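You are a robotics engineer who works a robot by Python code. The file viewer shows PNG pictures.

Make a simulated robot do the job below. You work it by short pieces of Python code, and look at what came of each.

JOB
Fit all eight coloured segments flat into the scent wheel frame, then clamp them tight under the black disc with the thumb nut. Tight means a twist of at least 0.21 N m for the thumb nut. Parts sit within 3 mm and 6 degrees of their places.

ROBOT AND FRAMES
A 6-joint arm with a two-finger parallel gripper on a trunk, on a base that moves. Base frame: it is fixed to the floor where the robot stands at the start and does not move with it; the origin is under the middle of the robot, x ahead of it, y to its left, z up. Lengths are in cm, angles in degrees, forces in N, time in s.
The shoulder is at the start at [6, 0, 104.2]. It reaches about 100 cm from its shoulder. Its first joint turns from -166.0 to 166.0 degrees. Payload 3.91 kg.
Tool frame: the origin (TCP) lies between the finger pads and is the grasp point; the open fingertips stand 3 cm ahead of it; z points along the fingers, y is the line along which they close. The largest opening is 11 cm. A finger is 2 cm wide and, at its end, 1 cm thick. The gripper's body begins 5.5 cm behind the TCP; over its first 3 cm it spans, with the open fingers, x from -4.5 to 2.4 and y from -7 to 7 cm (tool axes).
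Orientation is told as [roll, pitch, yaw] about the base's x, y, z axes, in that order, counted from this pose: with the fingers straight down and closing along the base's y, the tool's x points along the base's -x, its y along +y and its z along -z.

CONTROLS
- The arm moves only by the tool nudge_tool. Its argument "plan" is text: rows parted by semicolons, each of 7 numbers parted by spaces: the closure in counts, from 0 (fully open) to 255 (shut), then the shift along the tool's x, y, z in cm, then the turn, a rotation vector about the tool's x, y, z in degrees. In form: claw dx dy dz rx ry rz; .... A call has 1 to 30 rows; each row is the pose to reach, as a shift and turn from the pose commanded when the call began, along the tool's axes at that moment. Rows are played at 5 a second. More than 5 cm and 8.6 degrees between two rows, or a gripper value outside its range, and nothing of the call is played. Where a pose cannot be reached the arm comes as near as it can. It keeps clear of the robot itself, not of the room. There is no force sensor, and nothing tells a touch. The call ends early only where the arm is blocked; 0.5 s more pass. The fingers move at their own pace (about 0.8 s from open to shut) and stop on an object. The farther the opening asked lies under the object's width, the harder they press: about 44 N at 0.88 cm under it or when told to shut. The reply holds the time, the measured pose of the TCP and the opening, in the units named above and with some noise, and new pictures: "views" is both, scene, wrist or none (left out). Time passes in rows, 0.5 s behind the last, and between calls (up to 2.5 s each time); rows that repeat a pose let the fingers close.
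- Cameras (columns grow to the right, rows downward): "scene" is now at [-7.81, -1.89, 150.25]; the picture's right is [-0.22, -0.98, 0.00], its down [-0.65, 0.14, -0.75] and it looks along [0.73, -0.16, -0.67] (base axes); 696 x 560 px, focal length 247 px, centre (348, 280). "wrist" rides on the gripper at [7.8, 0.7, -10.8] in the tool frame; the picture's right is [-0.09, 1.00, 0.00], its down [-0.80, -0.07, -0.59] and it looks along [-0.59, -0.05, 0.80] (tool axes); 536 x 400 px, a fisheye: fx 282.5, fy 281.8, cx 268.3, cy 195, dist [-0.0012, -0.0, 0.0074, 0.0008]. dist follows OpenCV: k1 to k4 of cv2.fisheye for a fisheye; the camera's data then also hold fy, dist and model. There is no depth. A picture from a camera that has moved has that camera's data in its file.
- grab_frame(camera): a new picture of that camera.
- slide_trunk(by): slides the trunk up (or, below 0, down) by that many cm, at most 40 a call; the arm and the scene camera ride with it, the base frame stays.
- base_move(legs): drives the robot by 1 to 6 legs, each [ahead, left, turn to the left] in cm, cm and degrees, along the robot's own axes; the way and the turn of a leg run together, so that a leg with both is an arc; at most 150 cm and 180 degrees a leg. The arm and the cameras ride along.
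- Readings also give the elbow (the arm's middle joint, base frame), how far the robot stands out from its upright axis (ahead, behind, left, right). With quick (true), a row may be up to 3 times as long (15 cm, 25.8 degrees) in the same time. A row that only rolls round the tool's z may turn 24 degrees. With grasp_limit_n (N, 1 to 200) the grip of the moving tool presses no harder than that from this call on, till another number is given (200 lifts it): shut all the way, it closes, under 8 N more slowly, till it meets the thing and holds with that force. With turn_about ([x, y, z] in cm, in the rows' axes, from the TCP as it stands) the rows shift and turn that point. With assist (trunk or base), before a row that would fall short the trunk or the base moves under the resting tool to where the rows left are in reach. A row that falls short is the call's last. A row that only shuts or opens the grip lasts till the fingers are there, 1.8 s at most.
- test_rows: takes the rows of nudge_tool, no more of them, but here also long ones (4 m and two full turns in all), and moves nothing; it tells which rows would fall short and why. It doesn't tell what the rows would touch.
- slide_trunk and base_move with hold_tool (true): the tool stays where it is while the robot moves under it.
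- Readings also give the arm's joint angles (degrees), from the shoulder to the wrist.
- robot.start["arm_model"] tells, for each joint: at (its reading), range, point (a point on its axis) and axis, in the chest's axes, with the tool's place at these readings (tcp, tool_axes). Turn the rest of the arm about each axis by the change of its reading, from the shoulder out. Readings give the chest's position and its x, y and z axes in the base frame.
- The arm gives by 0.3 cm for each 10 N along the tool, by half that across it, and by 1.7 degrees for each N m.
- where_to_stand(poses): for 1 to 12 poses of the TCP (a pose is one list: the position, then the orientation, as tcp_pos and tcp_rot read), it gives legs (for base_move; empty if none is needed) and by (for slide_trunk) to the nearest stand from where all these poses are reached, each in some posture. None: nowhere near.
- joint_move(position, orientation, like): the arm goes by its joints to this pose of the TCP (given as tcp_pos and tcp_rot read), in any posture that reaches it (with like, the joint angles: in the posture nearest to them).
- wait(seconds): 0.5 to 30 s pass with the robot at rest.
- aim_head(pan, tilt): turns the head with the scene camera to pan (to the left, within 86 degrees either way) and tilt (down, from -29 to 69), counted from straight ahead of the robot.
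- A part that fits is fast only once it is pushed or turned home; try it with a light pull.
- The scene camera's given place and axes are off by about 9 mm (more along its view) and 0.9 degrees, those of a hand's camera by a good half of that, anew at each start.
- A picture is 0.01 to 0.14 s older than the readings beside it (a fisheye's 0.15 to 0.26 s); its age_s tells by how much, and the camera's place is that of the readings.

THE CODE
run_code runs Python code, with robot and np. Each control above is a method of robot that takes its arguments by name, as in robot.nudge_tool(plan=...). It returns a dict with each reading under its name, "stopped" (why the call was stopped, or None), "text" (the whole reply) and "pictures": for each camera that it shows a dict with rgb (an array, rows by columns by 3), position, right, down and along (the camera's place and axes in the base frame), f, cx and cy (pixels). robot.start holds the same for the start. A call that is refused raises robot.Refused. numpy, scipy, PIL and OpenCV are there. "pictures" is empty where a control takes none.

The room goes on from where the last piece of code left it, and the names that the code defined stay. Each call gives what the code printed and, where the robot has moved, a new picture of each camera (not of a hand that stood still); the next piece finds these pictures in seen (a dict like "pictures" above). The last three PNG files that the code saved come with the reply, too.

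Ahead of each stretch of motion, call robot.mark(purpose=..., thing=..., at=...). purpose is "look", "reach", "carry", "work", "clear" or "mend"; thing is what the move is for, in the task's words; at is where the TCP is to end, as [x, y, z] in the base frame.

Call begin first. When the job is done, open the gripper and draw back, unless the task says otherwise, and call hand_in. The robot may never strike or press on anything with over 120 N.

Request:
begin()

```text
The code runs in /workdir/runs/start0.
clock: 0.0
tcp_pos: [42.89, 25.63, 116.96]
tcp_rot: [0.0, 0.1, -0.1]
opening: 11.01
joint angles: [-43.2, 18.8, 0.0, 77.8, 0.0, 83.4, 43.2]
elbow: [12.64, 6.14, 146.29]
trunk travel left (down, up): [-45.7, 8.3]
robot x, y, heading: [0.12, 0.07, -0.2]
stands out: [47.9, 28.0, 35.4, 28.0]
chest position: [0.01, 0.03, 104.24]
chest axes: [[1.0, 0.0, -0.0005], [0.0, 1.0, -0.0008], [0.0005, 0.0008, 1.0]]
head pan, tilt: [-12.4, 41.7]
at 0 s; pictures: scene, wrist
```

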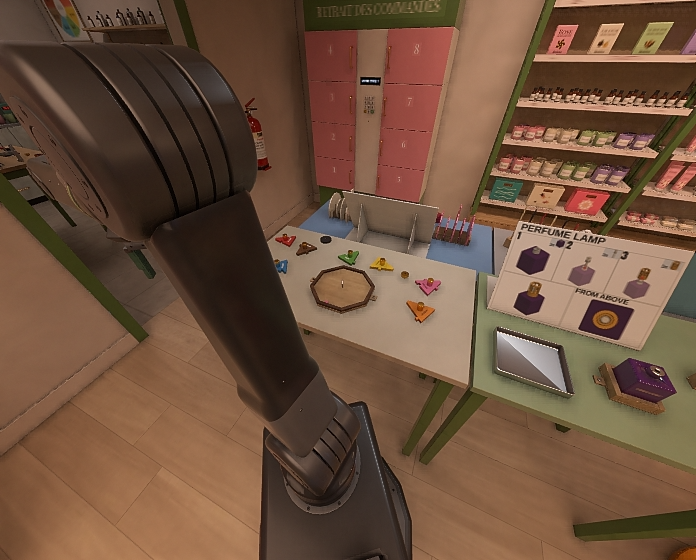

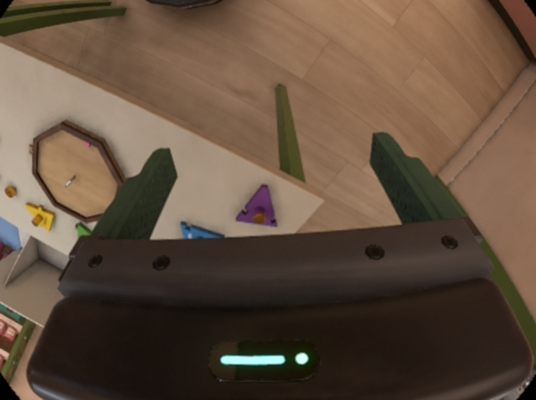

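```python
import cv2, json, time
from PIL import Image
s=robot.start
for k,v in s.items():
    if k=='pictures':
        for c,p in v.items():
            print(c,{kk:(vv if kk!='rgb' else vv.shape) for kk,vv in p.items()})
    else: print(k,v)
def crop(img,box,sc,name):
    x0,y0,x1,y1=box
    im=Image.fromarray(img[y0:y1,x0:x1]).resize((int((x1-x0)*sc),int((y1-y0)*sc)),Image.LANCZOS); im.save(name)
crop(s['pictures']['scene']['rgb'],(250,190,490,360),5,'a.png')
crop(s['pictures']['wrist']['rgb'],(0,0,536,400),2.5,'b.png')
```

```text
stopped None
text clock: 0.0
tcp_pos: [42.89, 25.63, 116.96]
tcp_rot: [0.0, 0.1, -0.1]
opening: 11.01
joint angles: [-43.2, 18.8, 0.0, 77.8, 0.0, 83.4, 43.2]
elbow: [12.64, 6.14, 146.29]
trunk travel left (down, up): [-45.7, 8.3]
robot x, y, heading: [0.12, 0.07, -0.2]
stands out: [47.9, 28.0, 35.4, 28.0]
chest position: [0.01, 0.03, 104.24]
chest axes: [[1.0, 0.0, -0.0005], [0.0, 1.0, -0.0008], [0.0005, 0.0008, 1.0]]
head pan, tilt: [-12.4, 41.7]
clock 0.0
tcp_pos [42.89, 25.63, 116.96]
tcp_rot [0.0, 0.1, -0.1]
opening 11.01
joint angles [-43.2, 18.8, 0.0, 77.8, 0.0, 83.4, 43.2]
elbow [12.64, 6.14, 146.29]
trunk travel left (down, up) [-45.7, 8.3]
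robot x, y, heading [0.12, 0.07, -0.2]
stands out [47.9, 28.0, 35.4, 28.0]
chest position [0.01, 0.03, 104.24]
chest axes [[1.0, 0.0, -0.0005], [0.0, 1.0, -0.0008], [0.0005, 0.0008, 1.0]]
head pan, tilt [-12.4, 41.7]
scene {'position': array([ -7.81,  -1.89, 150.25]), 'right': array([-2.155e-01, -9.765e-01,  9.000e-04]), 'down': array([-0.6497,  0.1427, -0.7466]), 'along': array([ 0.729 , -0.1615, -0.6652]), 'f': 247.0, 'cx': 348.0, 'cy': 280.0, 'age_s': 0.048, 'rgb': (560, 696, 3)}
wrist {'position': array([ 35.07,  26.43, 127.77]), 'right': array([ 0.0878,  0.9961, -0.001 ]), 'down': array([ 0.8015, -0.0701,  0.5939]), 'along': array([ 0.5915, -0.053 , -0.8045]), 'f': 282.5, 'cx': 268.3, 'cy': 195.0, 'fy': 281.8, 'dist': array([-0.0012, -0.    ,  0.0074,  0.0008]), 'model': 'fisheye', 'age_s': 0.158, 'rgb': (400, 536, 3)}
arm_model {'at': [-43.17, 18.79, 0.0, 77.78, 0.0, 83.43, 43.17], 'range': [[-164.0, 164.0], [-84.0, 118.0], [0.0, 0.0], [2.0, 152.0], [-164.0, 164.0], [-115.0, 115.0], [-172.0, 172.0]], 'point': [[5.96, -0.07, -17.99], [5.95, -0.08, 0.01], [8.97, 2.75, 12.23], [12.58, 6.12, 42.34], [20.51, 13.56, 36.07], [42.7, 25.46, 33.28], [42.71, 25.46, 26.28]], 'axis': [[0.0005, 0.0008, -1.0], [-0.6842, 0.7293, 0.0003], [0.0, 0.0, 0.0], [-0.6842, 0.7293, 0.0003], [0.7246, 0.6798, -0.1136], [-0.6842, 0.7293, 0.0002], [0.0005, 0.0008, -1.0]], 'slides': [False, False, False, False, False, False, False], 'tcp': [42.71, 25.47, 12.78], 'tool_axes': [[-1.0, 0.0, -0.0005], [0.0, 1.0, 0.0008], [0.0005, 0.0008, -1.0]]}
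at 0 s; pictures: a.png, b.png
```

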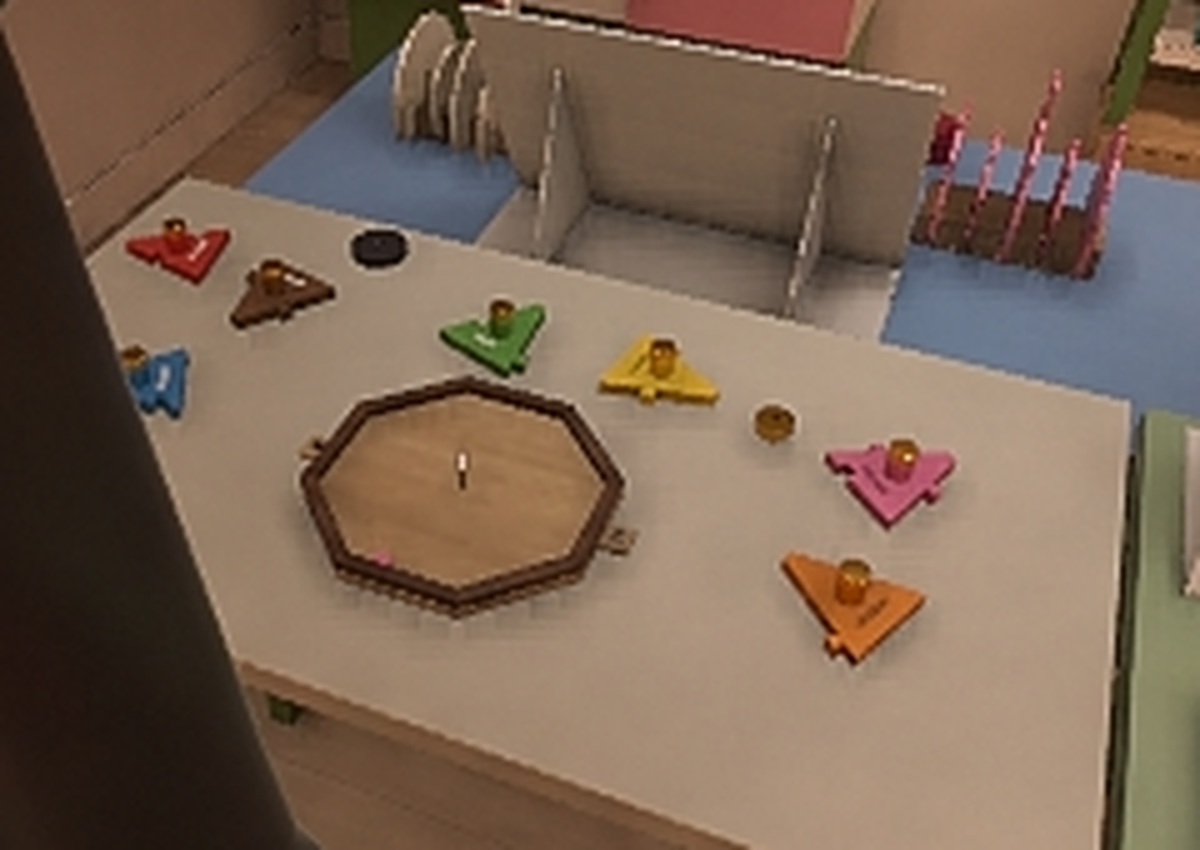

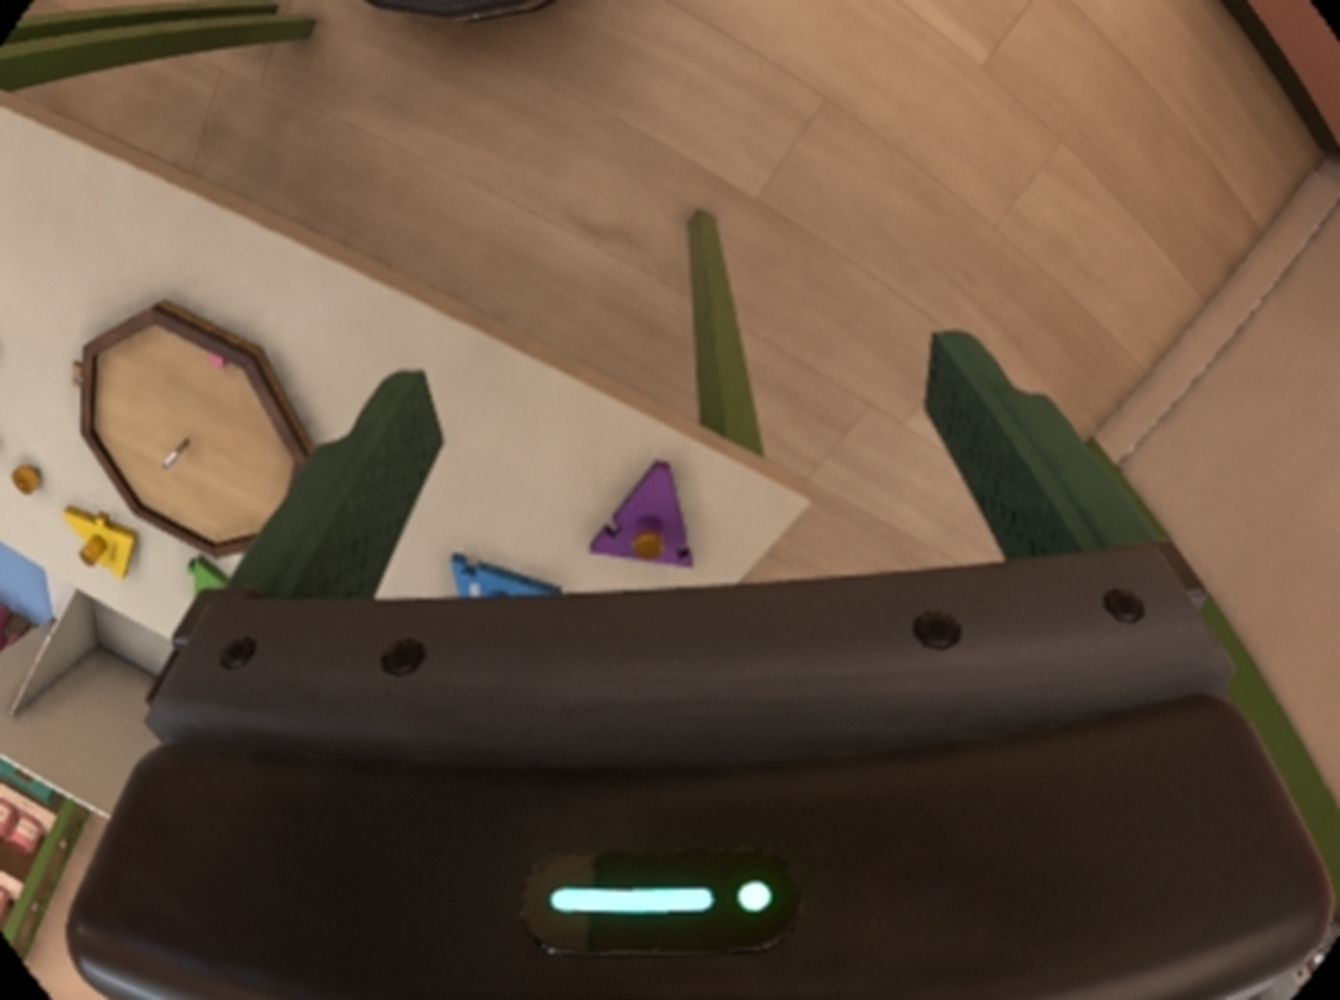

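```python
from scipy.spatial.transform import Rotation as Rot
from scipy.optimize import least_squares
np.set_printoptions(precision=3,suppress=True,linewidth=150)
def camR(p):
    M=np.array([p['right'],p['down'],p['along']],float).T
    U,S,Vt=np.linalg.svd(M); return U@Vt
def ray_c(p,uv):
    uv=np.atleast_2d(np.array(uv,float))
    x=(uv[:,0]-p['cx'])/p['f']; y=(uv[:,1]-p['cy'])/p.get('fy',p['f'])
    if p.get('model')=='fisheye':
        k=p['dist']; td=np.hypot(x,y); th=td.copy()
        for i in range(8):
            th=td/(1+k[0]*th**2+k[1]*th**4+k[2]*th**6+k[3]*th**8)
        sc=np.sin(th)/np.maximum(td,1e-9)
        return np.stack([x*sc,y*sc,np.cos(th)],1)
    d=np.stack([x,y,np.ones_like(x)],1); return d/np.linalg.norm(d,axis=1)[:,None]
def ray(p,uv): return ray_c(p,uv)@camR(p).T
def proj_c(p,Q):
    if p.get('model')=='fisheye':
        k=p['dist']; r=np.hypot(Q[...,0],Q[...,1]); th=np.arctan2(r,Q[...,2])
        td=th*(1+k[0]*th**2+k[1]*th**4+k[2]*th**6+k[3]*th**8); sc=td/np.maximum(r,1e-9)
        return np.stack([p['cx']+p['f']*Q[...,0]*sc,p['cy']+p['fy']*Q[...,1]*sc],-1)
    return np.stack([p['cx']+p['f']*Q[...,0]/Q[...,2],p['cy']+p['f']*Q[...,1]/Q[...,2]],-1)
def proj(p,P):
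    return proj_c(p,(np.array(P,float)-p['position'])@camR(p))
def onz(p,uv,z):
    d=ray(p,uv); t=(z-p['position'][2])/d[:,2]; return p['position']+d*t[:,None]
def tri(obs):
    A=np.zeros((3,3)); b=np.zeros(3)
    for p,uv in obs:
        d=ray(p,uv)[0]; M=np.eye(3)-np.outer(d,d); A+=M; b+=M@p['position']
    X=np.linalg.solve(A,b)
    return X,[np.round(proj(p,X)-np.array(uv),1) for p,uv in obs]
S0=s['pictures']['scene']; W0=s['pictures']['wrist']
def sa(x,y): return (250+(x+.5)/5-.5,190+(y+.5)/5-.5)
def wb(x,y): return ((x+.5)/2.5-.5,(y+.5)/2.5-.5)
for n,a,b in [('nut',(775,420),(25,478)),('yknob',(663,346),(88,555)),('studtop',(462,455),(167,464)),('studbase',(462,489),(188,440)),('pink',(383,558),(217,360)),('ear',(620,540),(78,372))]:
    print(n,tri([(S0,sa(*a)),(W0,wb(*b))]))
def ortho(p,z,xr,yr,res=0.05):
    # picture with base x up, base y left
    xs=np.arange(xr[1],xr[0],-res); ys=np.arange(yr[1],yr[0],-res)
    X,Y=np.meshgrid(xs,ys,indexing='ij')
    uv=proj(p,np.stack([X,Y,np.full_like(X,z)],-1)).astype(np.float32)
    return cv2.remap(p['rgb'],uv[...,0],uv[...,1],cv2.INTER_CUBIC)
```

```text
nut (array([ 57.732, -38.516,  88.745]), [array([-0.2,  1.5]), array([-0.8,  2.2])])
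yknob (array([ 65.727, -31.983,  91.039]), [array([-0.2,  1.4]), array([-0.6,  2.1])])
studtop (array([ 56.43 , -13.885,  91.461]), [array([-0.1,  0.7]), array([-0.4,  1.2])])
studbase (array([ 56.375, -13.818,  88.208]), [array([-0.1,  0.6]), array([-0.4,  1.1])])
pink (array([50.024, -7.036, 88.925]), [array([-0.3,  0.8]), array([-0.7,  1.5])])
ear (array([ 48.849, -23.484,  88.009]), [array([-0.3,  1.3]), array([-0.9,  2. ])])
at 0 s; pictures: none, as the robot has not moved
```

```python
o=ortho(S0,87.5,(20,110),(-65,55),0.1)
def grid(o,xr,yr,res,step=10):
    o=o.copy()
    for x in np.arange(np.ceil(xr[0]/step)*step,xr[1],step):
        r=int(round((xr[1]-x)/res)); cv2.line(o,(0,r),(12,r),(255,255,0),1); cv2.putText(o,'%g'%x,(14,r+4),0,0.4,(255,255,0),1)
    for y in np.arange(np.ceil(yr[0]/step)*step,yr[1],step):
        c=int(round((yr[1]-y)/res)); cv2.line(o,(c,0),(c,12),(255,255,0),1); cv2.putText(o,'%g'%y,(c-8,24),0,0.4,(255,255,0),1)
    return o
Image.fromarray(grid(o,(20,110),(-65,55),0.1)).save('a.png')
o=ortho(W0,87.5,(20,110),(-65,55),0.1)
Image.fromarray(grid(o,(20,110),(-65,55),0.1)).save('b.png')
```

```text
at 0 s; pictures: a.png, b.png
```

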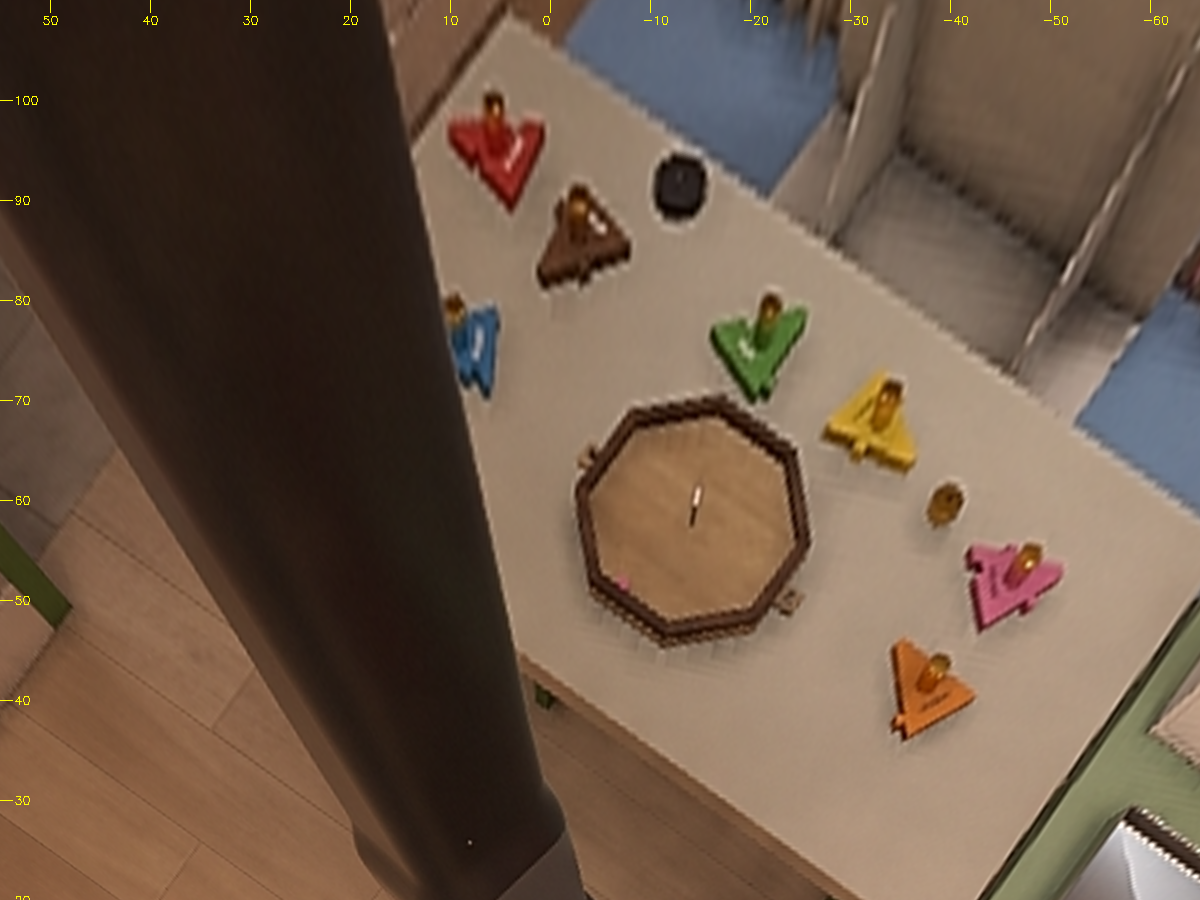

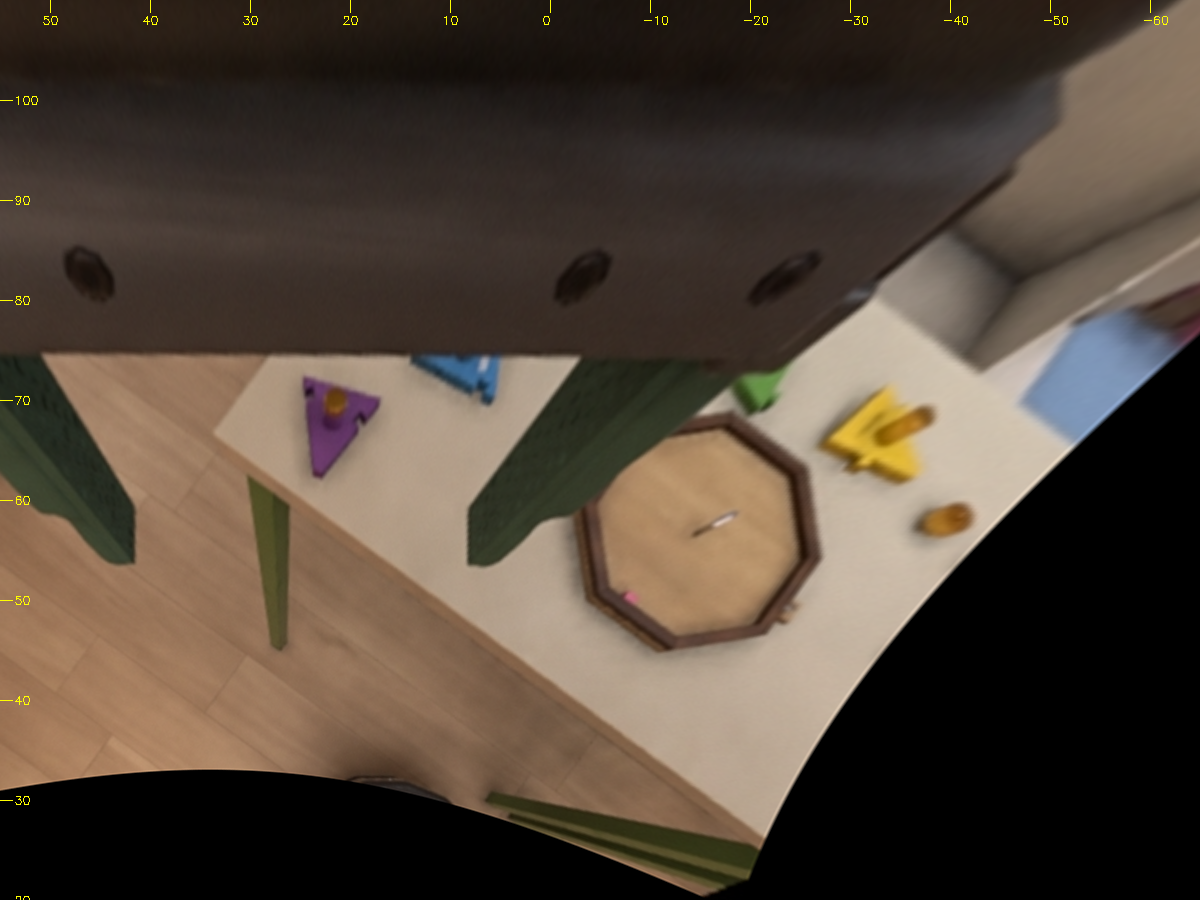

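```python
for z in (86,80,70): print(z,onz(S0,[(266,430),(364,403),(385,455),(410,520),(323,480)],z))
crop(S0['rgb'],(230,360,480,560),4,'a.png')
pts={'red':(95,5.3),'brown':(85,-3),'blue':(75,8.5),'purple':(68,22),'green':(75,-21.5),'yellow':(66,-32.5),'pink':(51,-46),'orange':(40,-37.5),'nut':(58,-38.5),'disc':(90.5,-13),'frame':(56.5,-14)}
h=np.radians(-36.4); n=np.array([np.cos(h),np.sin(h)]); l=np.array([-np.sin(h),np.cos(h)])
for k,v in pts.items(): print(k,round(np.dot(v,n),1),round(np.dot(v,l),1))
print(robot.where_to_stand(poses=[[v[0],v[1],93,0,0,-36] for v in pts.values()]))
```

```text
86 [[ 15.5    12.428  86.   ]
 [ 16.446 -11.412  86.   ]
 [  4.908 -13.01   86.   ]
 [ -5.796 -14.271  86.   ]
 [  3.559   0.786  86.   ]]
80 [[ 17.677  13.765  80.   ]
 [ 18.711 -12.302  80.   ]
 [  6.096 -14.049  80.   ]
 [ -5.608 -15.427  80.   ]
 [  4.621   1.036  80.   ]]
70 [[ 21.305  15.993  70.   ]
 [ 22.486 -13.784  70.   ]
 [  8.076 -15.779  70.   ]
 [ -5.295 -17.354  70.   ]
 [  6.39    1.452  70.   ]]
red 73.3 60.6
brown 70.2 48.0
blue 55.3 51.3
purple 41.7 58.1
green 73.1 27.2
yellow 72.4 13.0
pink 68.3 -6.8
orange 54.4 -6.4
nut 69.5 3.4
disc 80.6 43.2
frame 53.8 22.3
{'stopped': None, 'text': 'legs: [[30.0, 0.0, 0.0]]\nby: -10.0', 'legs': [[30.0, 0.0, 0.0]], 'by': -10.0, 'pictures': {}}
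at 0 s; pictures: scene, wrist, a.png
```

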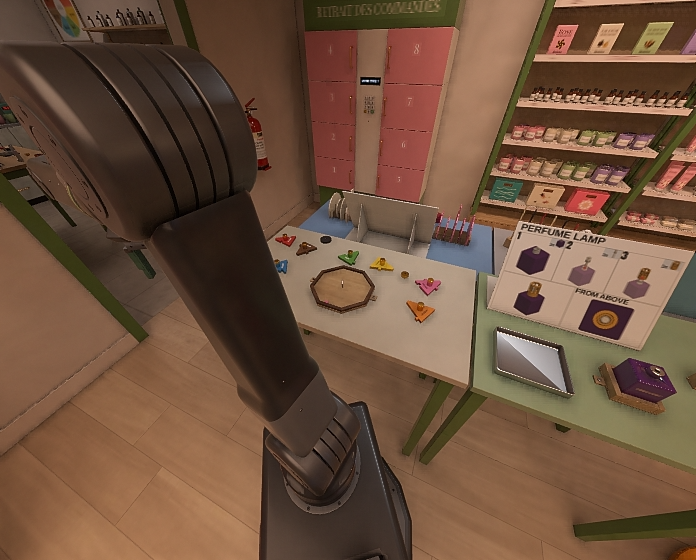

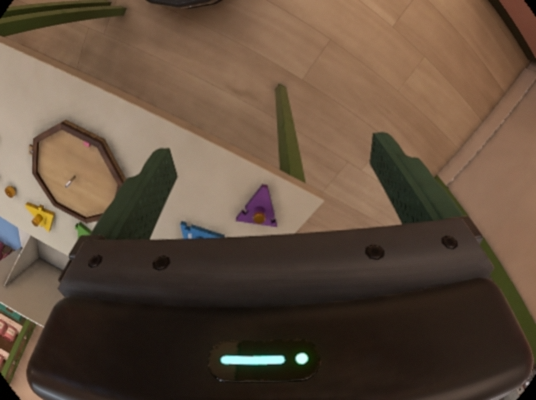

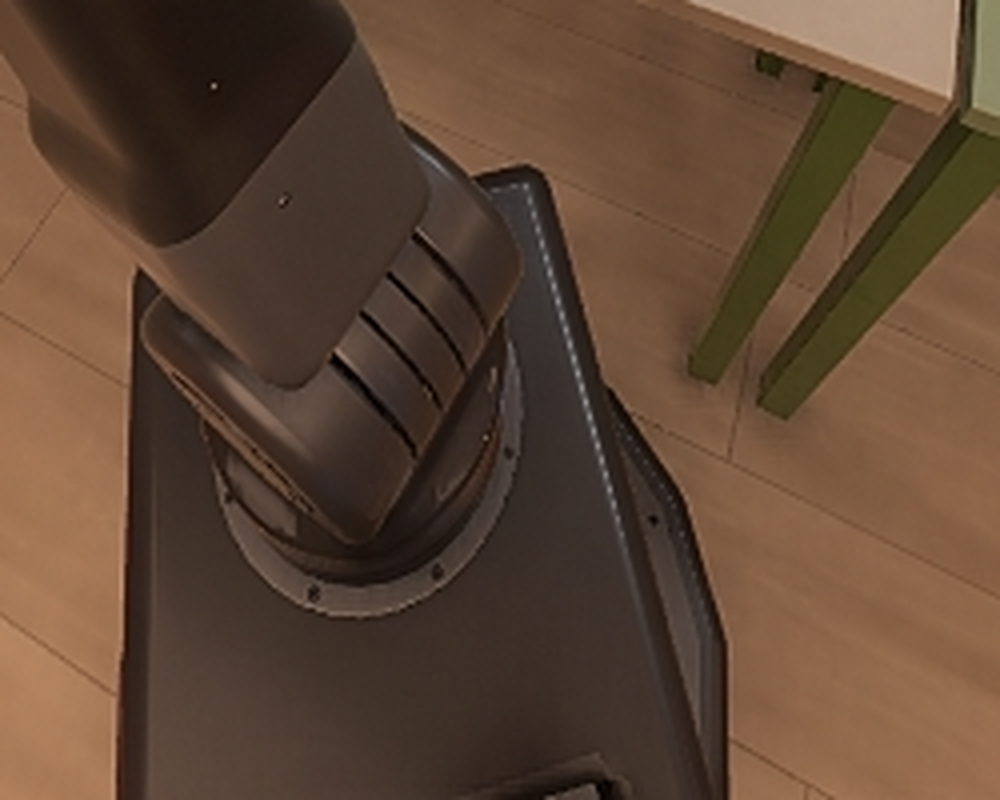

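```python
LOG=[]   # wrist pictures with tcp
def keep(r,tag):
    for c,p in r['pictures'].items():
        LOG.append(dict(tag=tag,cam=c,p=p,pos=np.array(r['tcp_pos']) if 'tcp_pos' in r else None,rot=np.array(r['tcp_rot']) if 'tcp_rot' in r else None))
keep(s,'start')
robot.mark(purpose='reach',thing='the coloured segments on the table',at=[70,12.7,117])
r=robot.base_move(legs=[[14.1,23.3,-36.2]])
print(r['text']); keep(r,'stand')
g=robot.grab_frame(camera='wrist'); print(g.keys(), g['text'])
```

```text
clock: 2.4
tcp_pos: [69.59, 13.11, 116.9]
tcp_rot: [-0.1, 0.1, -35.8]
opening: 11.01
joint angles: [-43.2, 18.8, 0.0, 77.7, 0.0, 83.5, 43.2]
elbow: [33.79, 14.9, 146.41]
trunk travel left (down, up): [-45.7, 8.3]
robot x, y, heading: [19.91, 17.35, -35.8]
stands out: [47.9, 28.0, 35.4, 28.0]
chest position: [19.94, 17.37, 104.18]
chest axes: [[0.8111, -0.5849, -0.0006], [0.5849, 0.8111, -0.0009], [0.001, 0.0004, 1.0]]
head pan, tilt: [-12.4, 41.7]
dict_keys(['stopped', 'text', 'taken', 'pictures']) taken
at 2 s; pictures: scene, wrist
```

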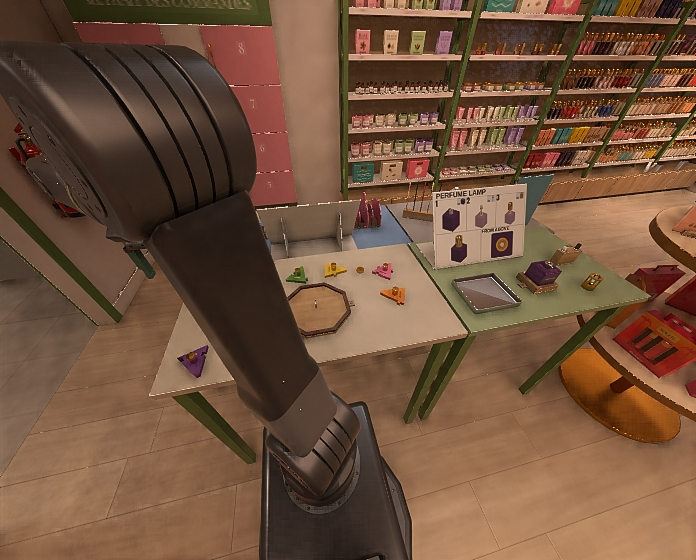

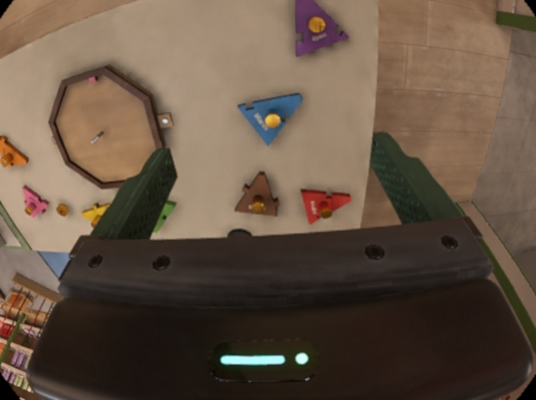

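```python
def grabavg(cam='wrist',n=4):
    ps=[robot.grab_frame(camera=cam)['pictures'][cam] for i in range(n)]
    p=dict(ps[-1]); p['rgb']=np.clip(np.mean([q['rgb'].astype(float) for q in ps],0)+.5,0,255).astype(np.uint8)
    for k in ('position','right','down','along'):
        p[k]=np.mean([q[k] for q in ps],0)
    p['allpos']=np.array([q['position'] for q in ps]); p['allalong']=np.array([q['along'] for q in ps])
    return p
W1=grabavg('wrist',6); S1=grabavg('scene',4)
print(W1['allpos'],W1['allalong']*1000)
Image.fromarray(grid(ortho(W1,88.3,(55,102),(-18,32),0.04),(55,102),(-18,32),0.04,5)).save('a.png')
Image.fromarray(grid(ortho(S1,88.3,(30,85),(-55,0),0.05),(30,85),(-55,0),0.05,5)).save('b.png')
Image.fromarray(grid(ortho(W1,88.3,(30,85),(-55,0),0.05),(30,85),(-55,0),0.05,5)).save('c.png')
```

```text
[[ 63.71  18.25 127.77]
 [ 63.71  18.25 127.77]
 [ 63.71  18.25 127.77]
 [ 63.71  18.25 127.77]
 [ 63.71  18.25 127.77]
 [ 63.71  18.25 127.77]] [[ 449.2 -388.5 -804.6]
 [ 449.2 -388.5 -804.6]
 [ 449.2 -388.5 -804.6]
 [ 449.2 -388.5 -804.6]
 [ 449.2 -388.5 -804.6]
 [ 449.2 -388.5 -804.6]]
at 2 s; pictures: a.png, b.png, c.png
```

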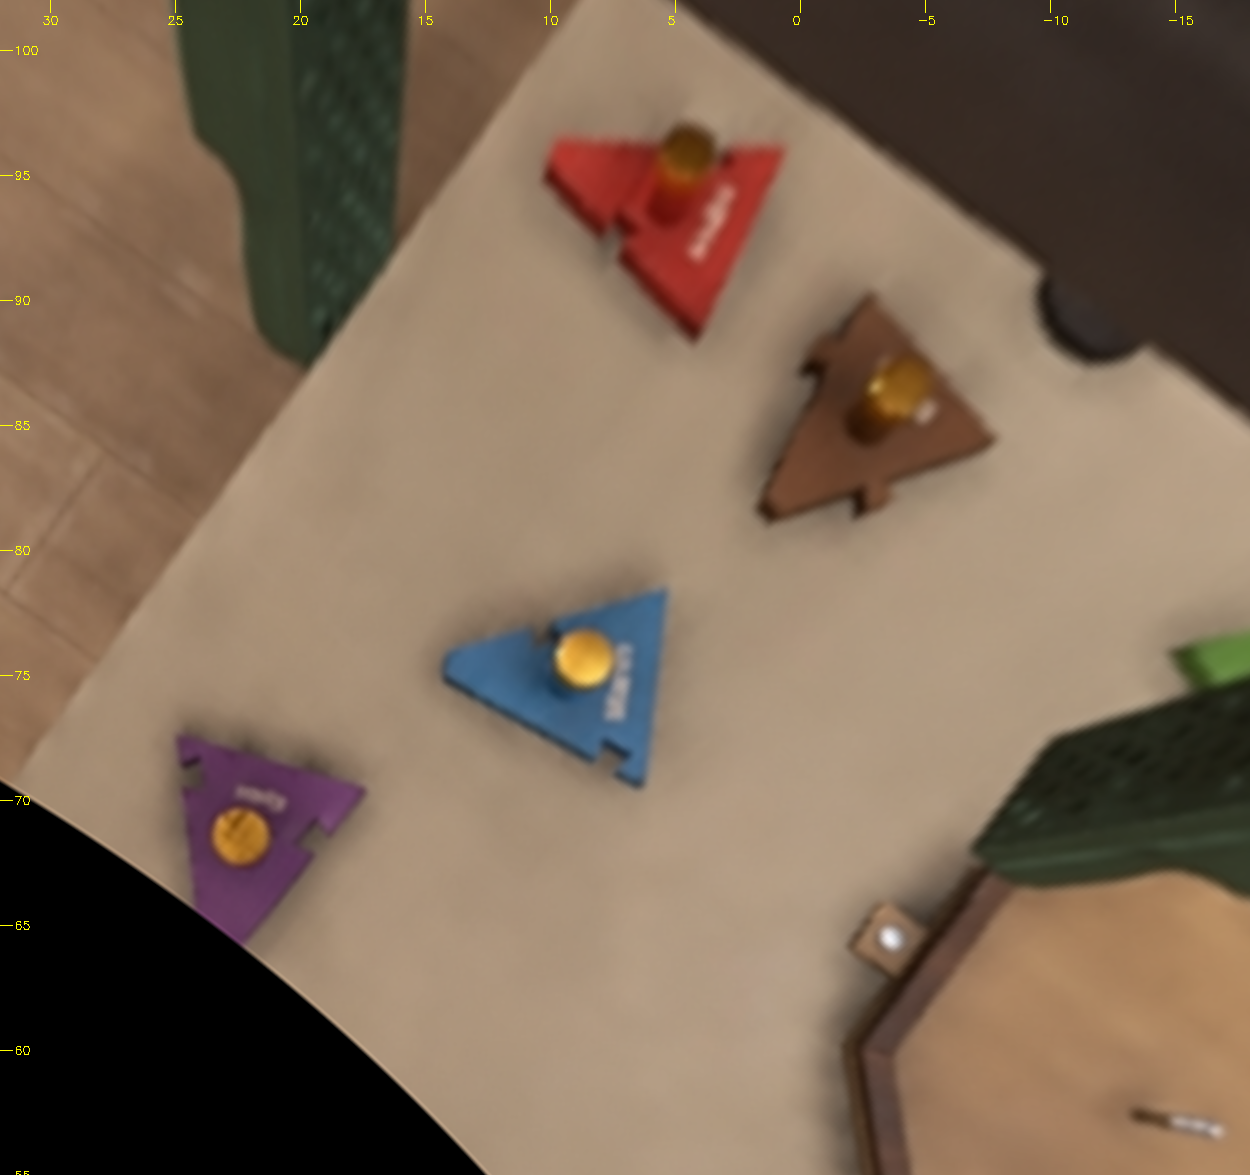

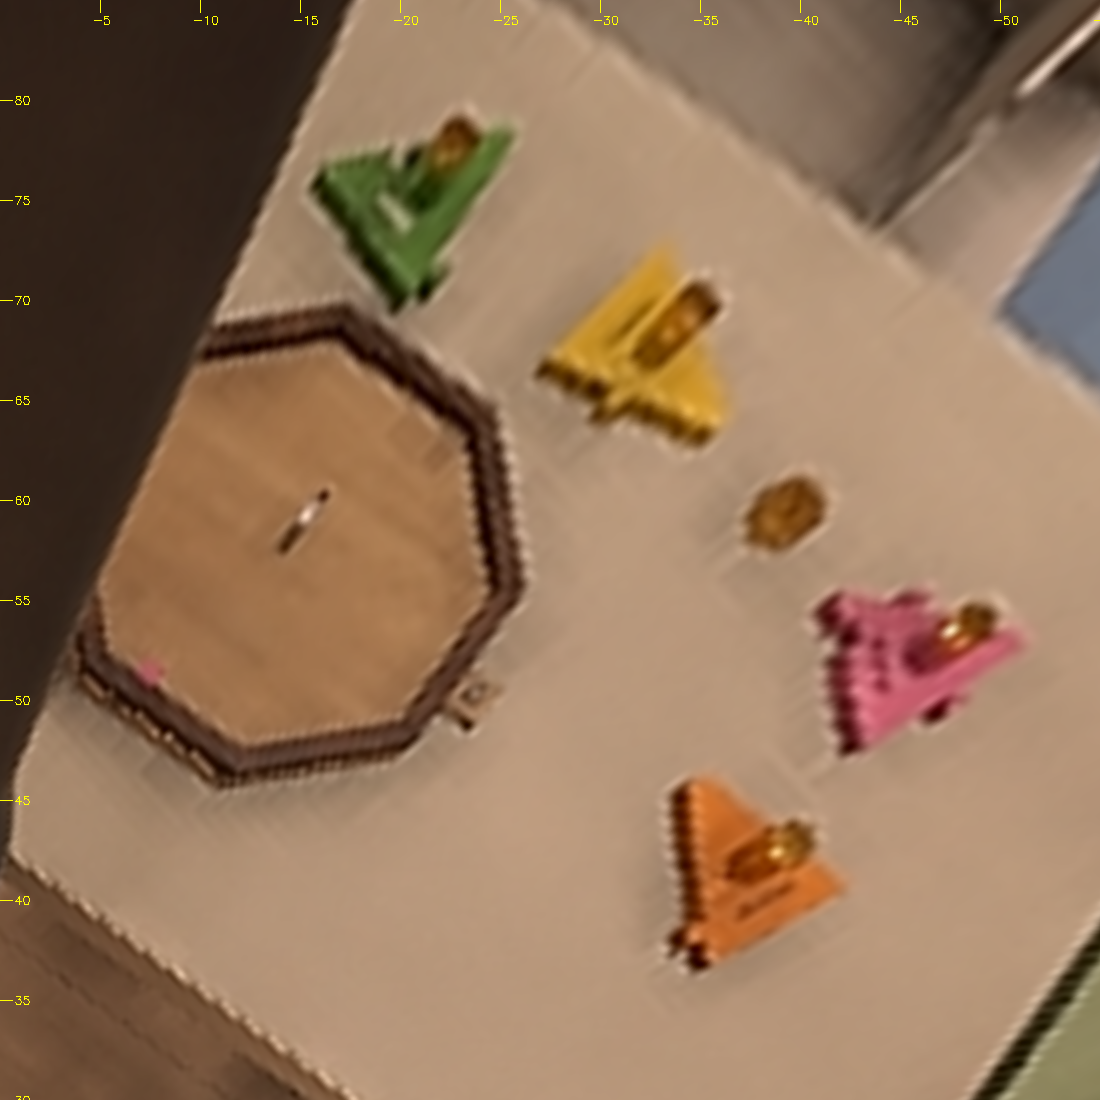

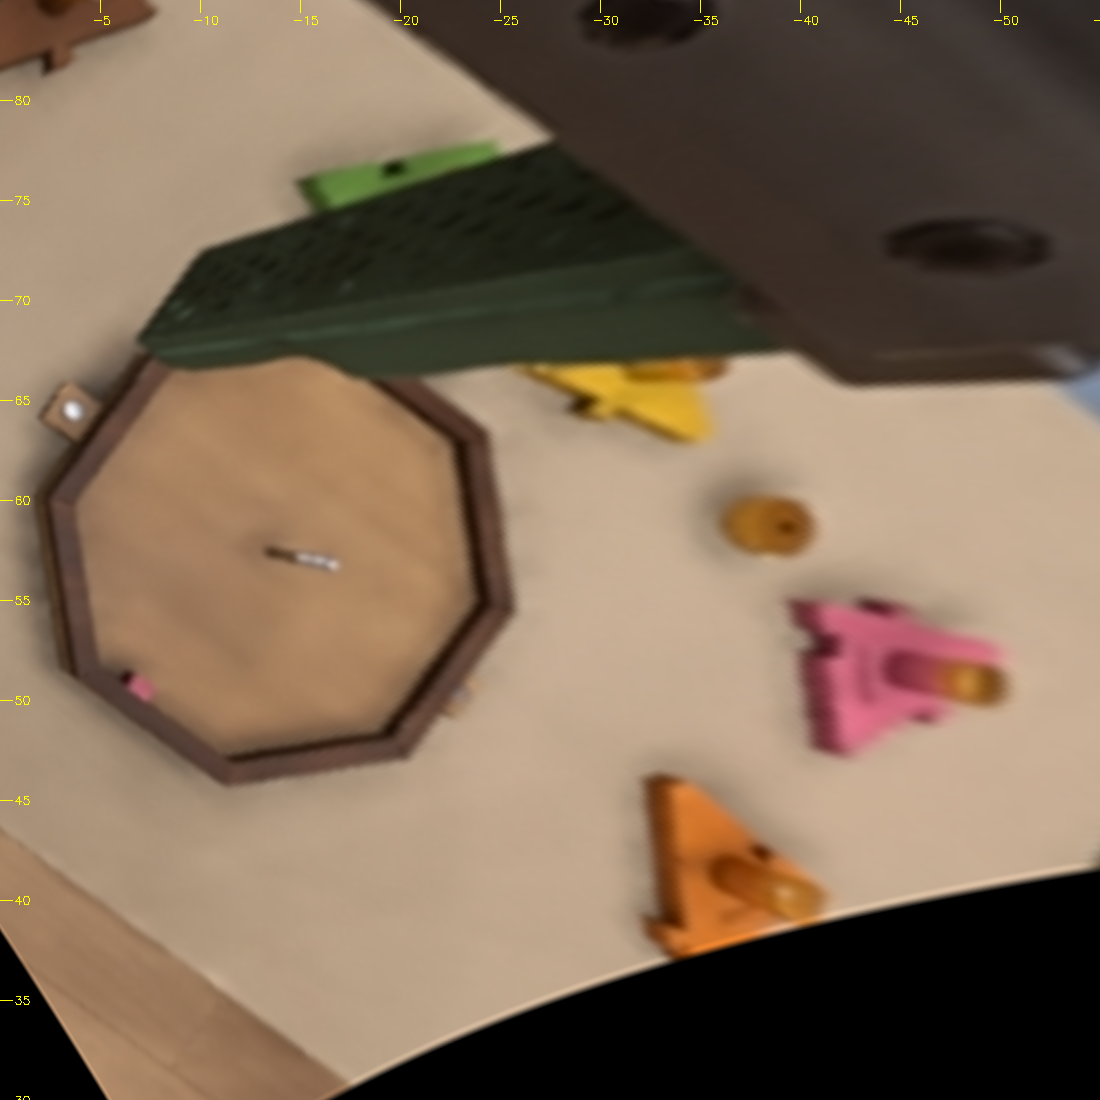

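```python
R0=np.diag([-1.,1,-1])
def Rof(rpy): return Rot.from_euler('xyz',rpy,degrees=True).as_matrix()@R0
def rpyof(R): return Rot.from_matrix(R@R0).as_euler('xyz',degrees=True)
ST=dict(pos=np.array(r['tcp_pos']),R=Rof(r['tcp_rot']),claw=0,last=r)
def claw_of(w): return float(np.clip(round(255*(1-w/11.0)),0,255))
def mkrows(poses,claws):
    rows=[]
    for (P,R),c in zip(poses,claws):
        d=ST['R'].T@(P-ST['pos']); rv=Rot.from_matrix(ST['R'].T@R).as_rotvec(degrees=True)
        rows.append('%d %.3f %.3f %.3f %.3f %.3f %.3f'%(c,*d,*rv))
    return '; '.join(rows)
def play(poses,claws,views='none',**kw):
    r=robot.nudge_tool(plan=mkrows(poses,claws),views=views,**kw)
    ST['last']=r; ST['claw']=claws[-1]
    ST['pos'],ST['R']=np.array(poses[-1][0],float),poses[-1][1]
    print('t',r['clock'],'tcp',r['tcp_pos'],r['tcp_rot'],'err',np.array(r['tcp_pos'])-ST['pos'],Rot.from_matrix(Rof(r['tcp_rot'])@ST['R'].T).as_rotvec(degrees=True).round(2),'open',r['opening'],'J',r['joint angles'],'stopped',r['stopped'])
    if r['stopped']: print(r['text'])
    return r
def path(way,vmax=4.0,wmax=8.0,ease=1.5,smooth=0):
    """way: list of (x,y,z,yaw[,claw]) ; returns poses and claws along a smoothed polyline"""
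    rp=rpyof(ST['R']); pts=[np.r_[ST['pos'],rp[2],ST['claw'],rp[0],rp[1]]]
    for w in way:
        w=list(w); 
        if len(w)<5: w.append(pts[-1][4])
        if len(w)<7: w+=list(ST.get('tilt',(0,0)))
        w=np.array(w,float); pts.append(w)
    pts=np.array(pts)
    k=round((pts[1,3]-pts[0,3])/360) if ST.get('yaw') is None else round((ST['yaw']-pts[0,3])/360)
    pts[0,3]+=360*k
    dt=np.maximum(np.maximum(np.linalg.norm(np.diff(pts[:,:3],axis=0),axis=1)/vmax,np.abs(np.diff(pts[:,3]))/wmax),1e-3)
    T=np.r_[0,np.cumsum(dt)]
    tt=np.linspace(0,T[-1],600); Q=np.stack([np.interp(tt,T,pts[:,j]) for j in range(7)],1)
    if smooth>0:
        m=int(min(290,smooth/T[-1]*600))
        Qp=np.vstack([2*Q[0]-Q[m:0:-1],Q,2*Q[-1]-Q[-2:-m-2:-1]])
        ker=np.hanning(2*m+3)[1:-1]; ker/=ker.sum()
        Q=np.stack([np.convolve(Qp[:,j],ker,'valid') for j in range(7)],1)
    n=max(1,int(np.ceil(T[-1]+ease)))
    v=np.minimum(1,np.minimum(np.arange(n)+1,n-np.arange(n))/(ease+1)); 
    while v.sum()<T[-1]-1e-6:
        n+=1; v=np.minimum(1,np.minimum(np.arange(n)+1,n-np.arange(n))/(ease+1))
    u=np.cumsum(v)/v.sum()*T[-1]
    Z=np.stack([np.interp(u,tt,Q[:,j]) for j in range(7)],1)
    return [(z[:3],Rof([z[5],z[6],z[3]])) for z in Z],[int(round(z[4])) for z in Z],pts[-1,3]
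def go(way,hold=0,vmax=4.0,wmax=8.0,ease=1.5,smooth=0,**kw):
    P,C,y=path(way,vmax,wmax,ease,smooth)
    P+= [P[-1]]*hold; C+=[C[-1]]*hold
    assert len(P)<=30,len(P)
    r=play(P,C,**kw); ST['yaw']=y; return r
V={}
def snap(tag,n=4):
    p=grabavg('wrist',n); p['cmd']=(ST['pos'].copy(),ST['R'].copy()); p['tcp']=(np.array(ST['last']['tcp_pos']),np.array(ST['last']['tcp_rot'])); p['opening']=ST['last']['opening']; V[tag]=p
    return p
W0['tcp']=(np.array(s['tcp_pos']),np.array(s['tcp_rot'])); W1['tcp']=(np.array(r['tcp_pos']),np.array(r['tcp_rot']))
V['w0']=W0; V['w1']=W1
robot.mark(purpose='reach',thing='pink segment',at=[51.3,-45,95])
r=go([(56,-10,107,-55)])
p=snap('w2')
Image.fromarray(grid(ortho(p,88.3,(40,85),(-42,2),0.04),(40,85),(-42,2),0.04,5)).save('a.png')
print(p['allpos'])
```

```text
t 4.5 tcp [56.09, -10.02, 107.0] [0.2, 0.2, -55.0] err [ 0.09 -0.02  0.  ] [ 0.28 -0.05 -0.  ] open 11.01 J [-8.0, 17.3, 0.0, 96.8, 0.3, 65.9, 27.1] stopped None
[[ 52.19  -3.19 117.86]
 [ 52.19  -3.19 117.86]
 [ 52.19  -3.19 117.86]
 [ 52.19  -3.19 117.86]]
at 5 s; pictures: scene, wrist, a.png
```

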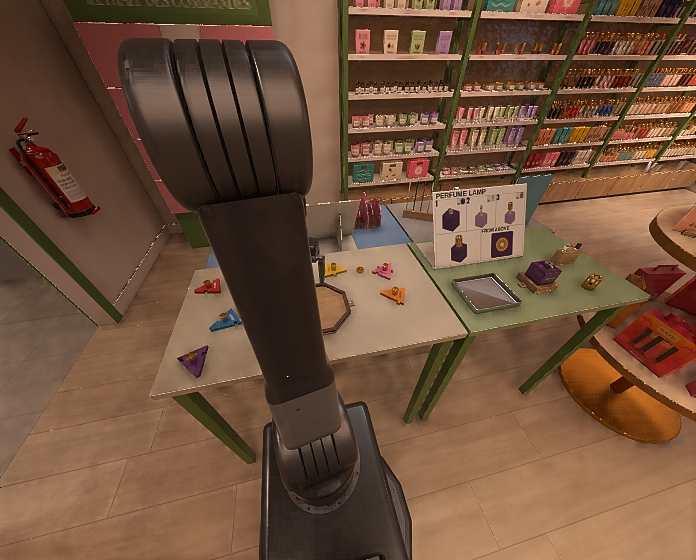

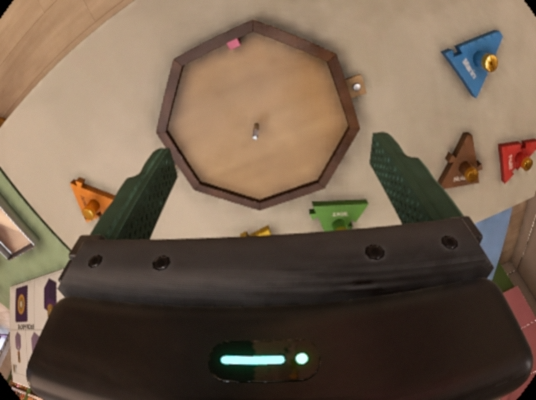

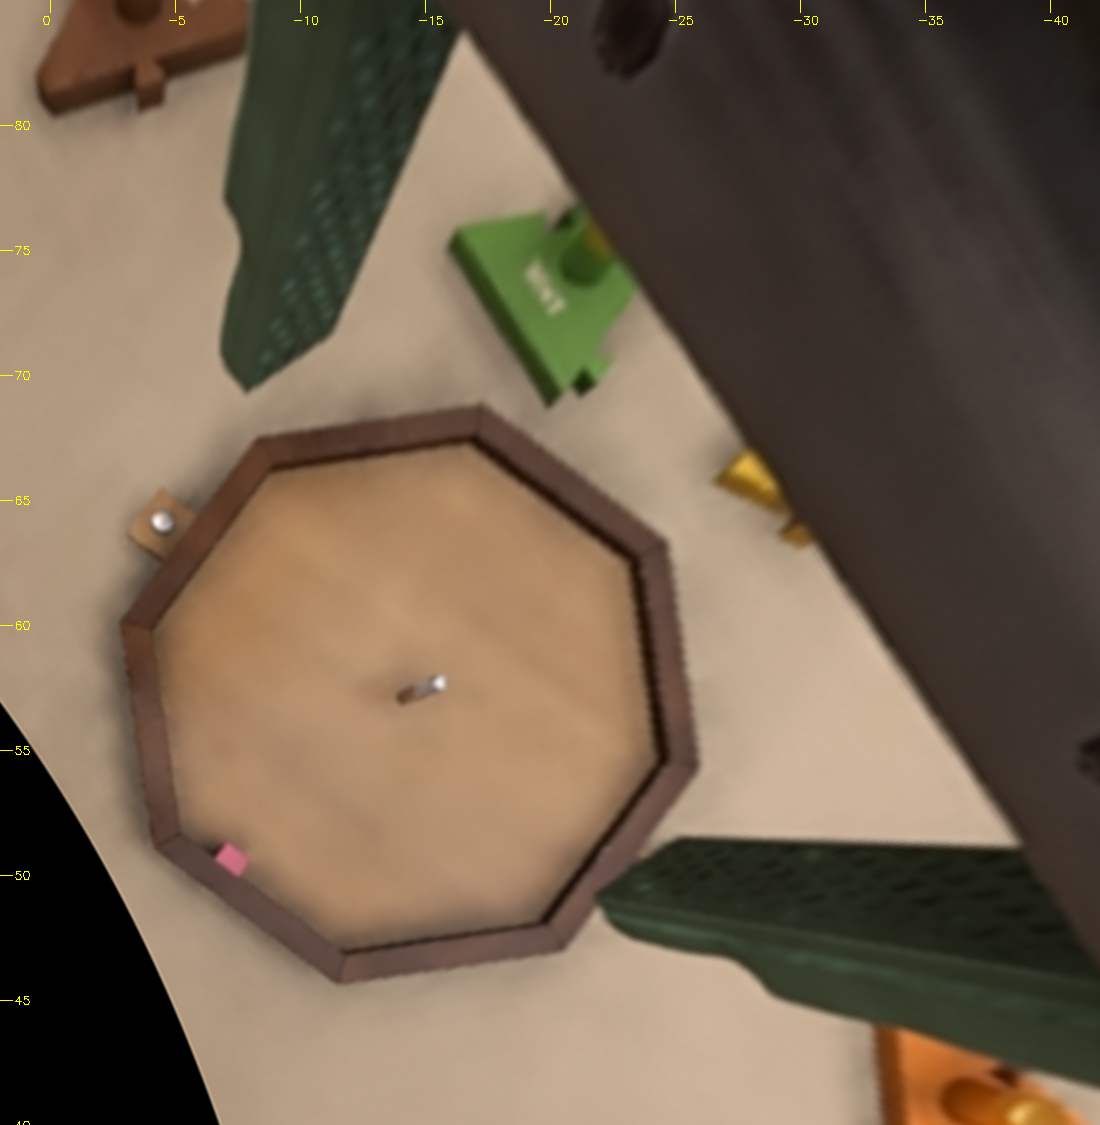

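```python
r=go([(54,-31.5,103.5,-70)])
p=snap('w3')
Image.fromarray(grid(ortho(p,88.3,(33,78),(-55,-15),0.04),(33,78),(-55,-15),0.04,5)).save('a.png')
# camera in tool frame by the readings
for k,p in V.items():
    R=Rof(p['tcp'][1]); print(k,R.T@(p['position']-p['tcp'][0]),Rot.from_matrix(R.T@camR(p)).as_rotvec(degrees=True))
```

```text
t 7.5 tcp [54.01, -31.32, 103.29] [0.0, 0.0, -69.9] err [ 0.01  0.18 -0.21] [0.  0.  0.1] open 11.01 J [14.3, 36.4, 0.0, 75.0, -0.1, 68.4, 19.9] stopped None
w0 [  7.84    0.786 -10.796] [-27.628 -30.198  91.367]
w1 [  7.795   0.71  -10.858] [-27.686 -30.136  91.408]
w2 [  7.87    0.761 -10.83 ] [-27.716 -30.067  91.439]
w3 [  7.894   0.748 -10.95 ] [-27.586 -30.225  91.439]
at 7 s; pictures: scene, wrist, a.png
```

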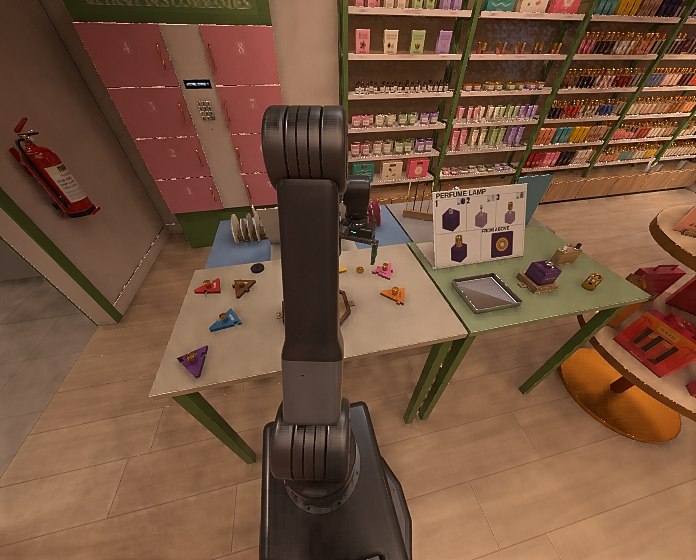

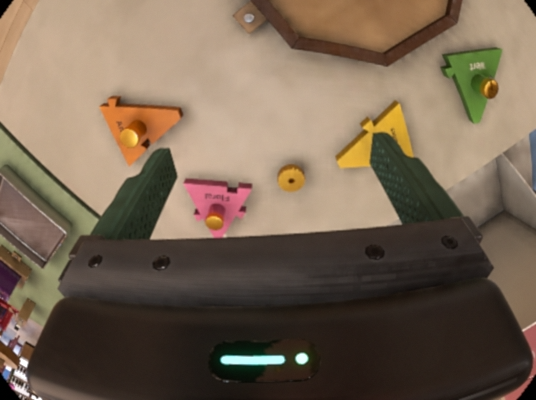

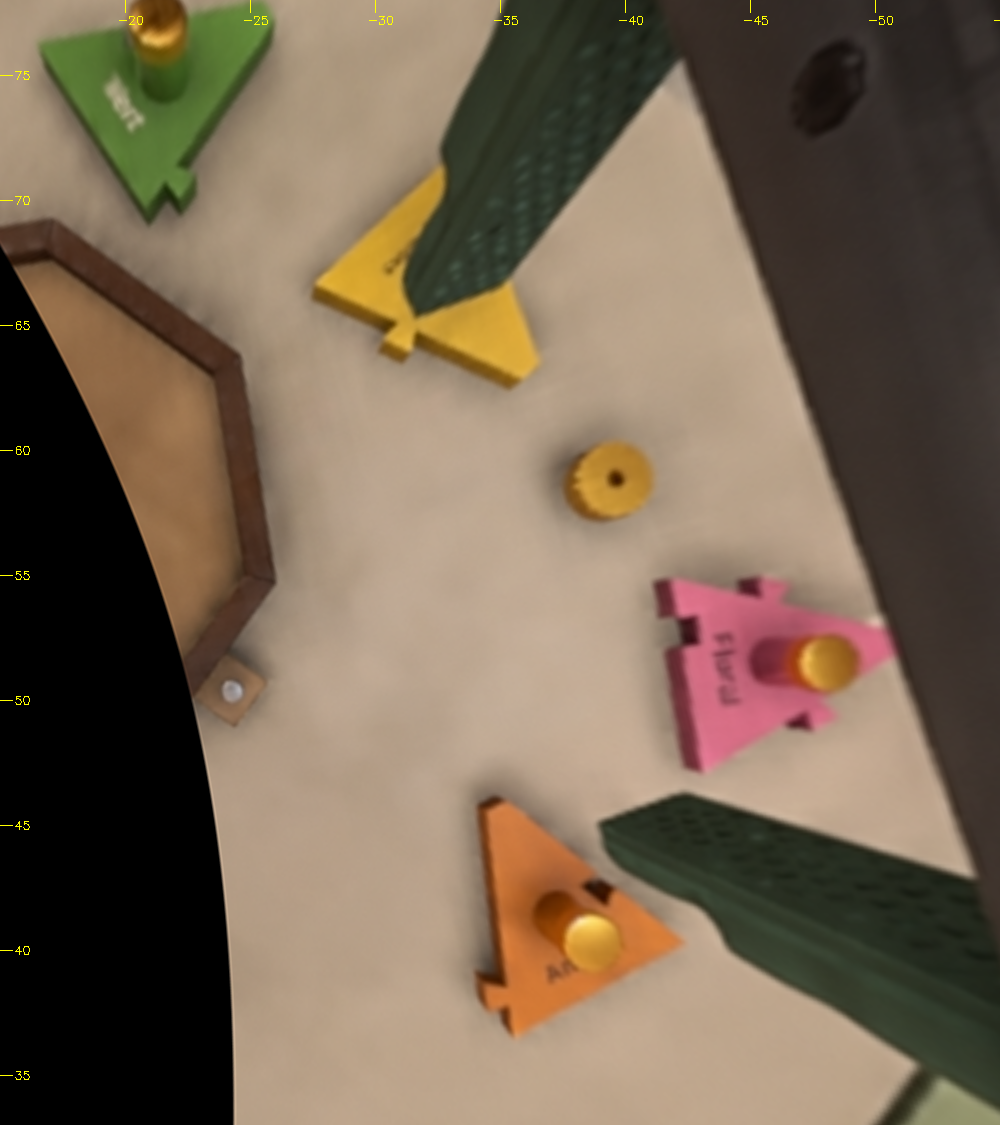

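```python
Tc=np.array([7.84,0.75,-10.83]); Rc=Rot.from_rotvec([-27.655,-30.155,91.41],degrees=True).as_matrix()
p=V['w2']
def projtool(P,T=None,R=None):
    T=Tc if T is None else T; R=Rc if R is None else R
    return proj_c(W0,(np.array(P,float)-T)@R)
m=np.median([V[k]['rgb'] for k in ('w1','w2','w3')],0).astype(np.uint8)
def zoom(img,box,sc,pts=(),lines=(),gam=1.0):
    x0,y0,x1,y1=box
    im=cv2.resize(img[y0:y1,x0:x1],None,fx=sc,fy=sc,interpolation=cv2.INTER_CUBIC)
    if gam!=1: im=(255*(im/255.)**gam).astype(np.uint8)
    im=np.ascontiguousarray(im)
    f=lambda q:(int(round(((q[0]-x0+.5)*sc-.5)*16)),int(round(((q[1]-y0+.5)*sc-.5)*16)))
    for q in pts: cv2.circle(im,f(q),32,(0,255,255),-1,cv2.LINE_AA,4)
    for L in lines:
        for a,b in zip(L[:-1],L[1:]): cv2.line(im,f(a),f(b),(0,255,0),1,cv2.LINE_AA,4)
    return im
pts=projtool([(x,y,3) for x in(-1,1) for y in(-6.5,-5.5,5.5,6.5)]); print(pts)
Image.fromarray(np.hstack([zoom(p['rgb'],(80,125,200,250),6,pts,gam=.6),zoom(p['rgb'],(355,125,475,250),6,pts,gam=.6)])).save('a.png')
Image.fromarray(zoom(V['w3']['rgb'],(90,85,320,245),6)).save('b.png')
Image.fromarray(zoom(V['w2']['rgb'],(145,10,375,220),5)).save('c.png')
```

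```text
[[164.27  184.596]
 [178.939 183.298]
 [360.926 170.078]
 [376.519 169.193]
 [155.068 156.698]
 [170.401 154.825]
 [363.851 139.782]
 [380.335 139.232]]
at 7 s; pictures: a.png, b.png, c.png
```

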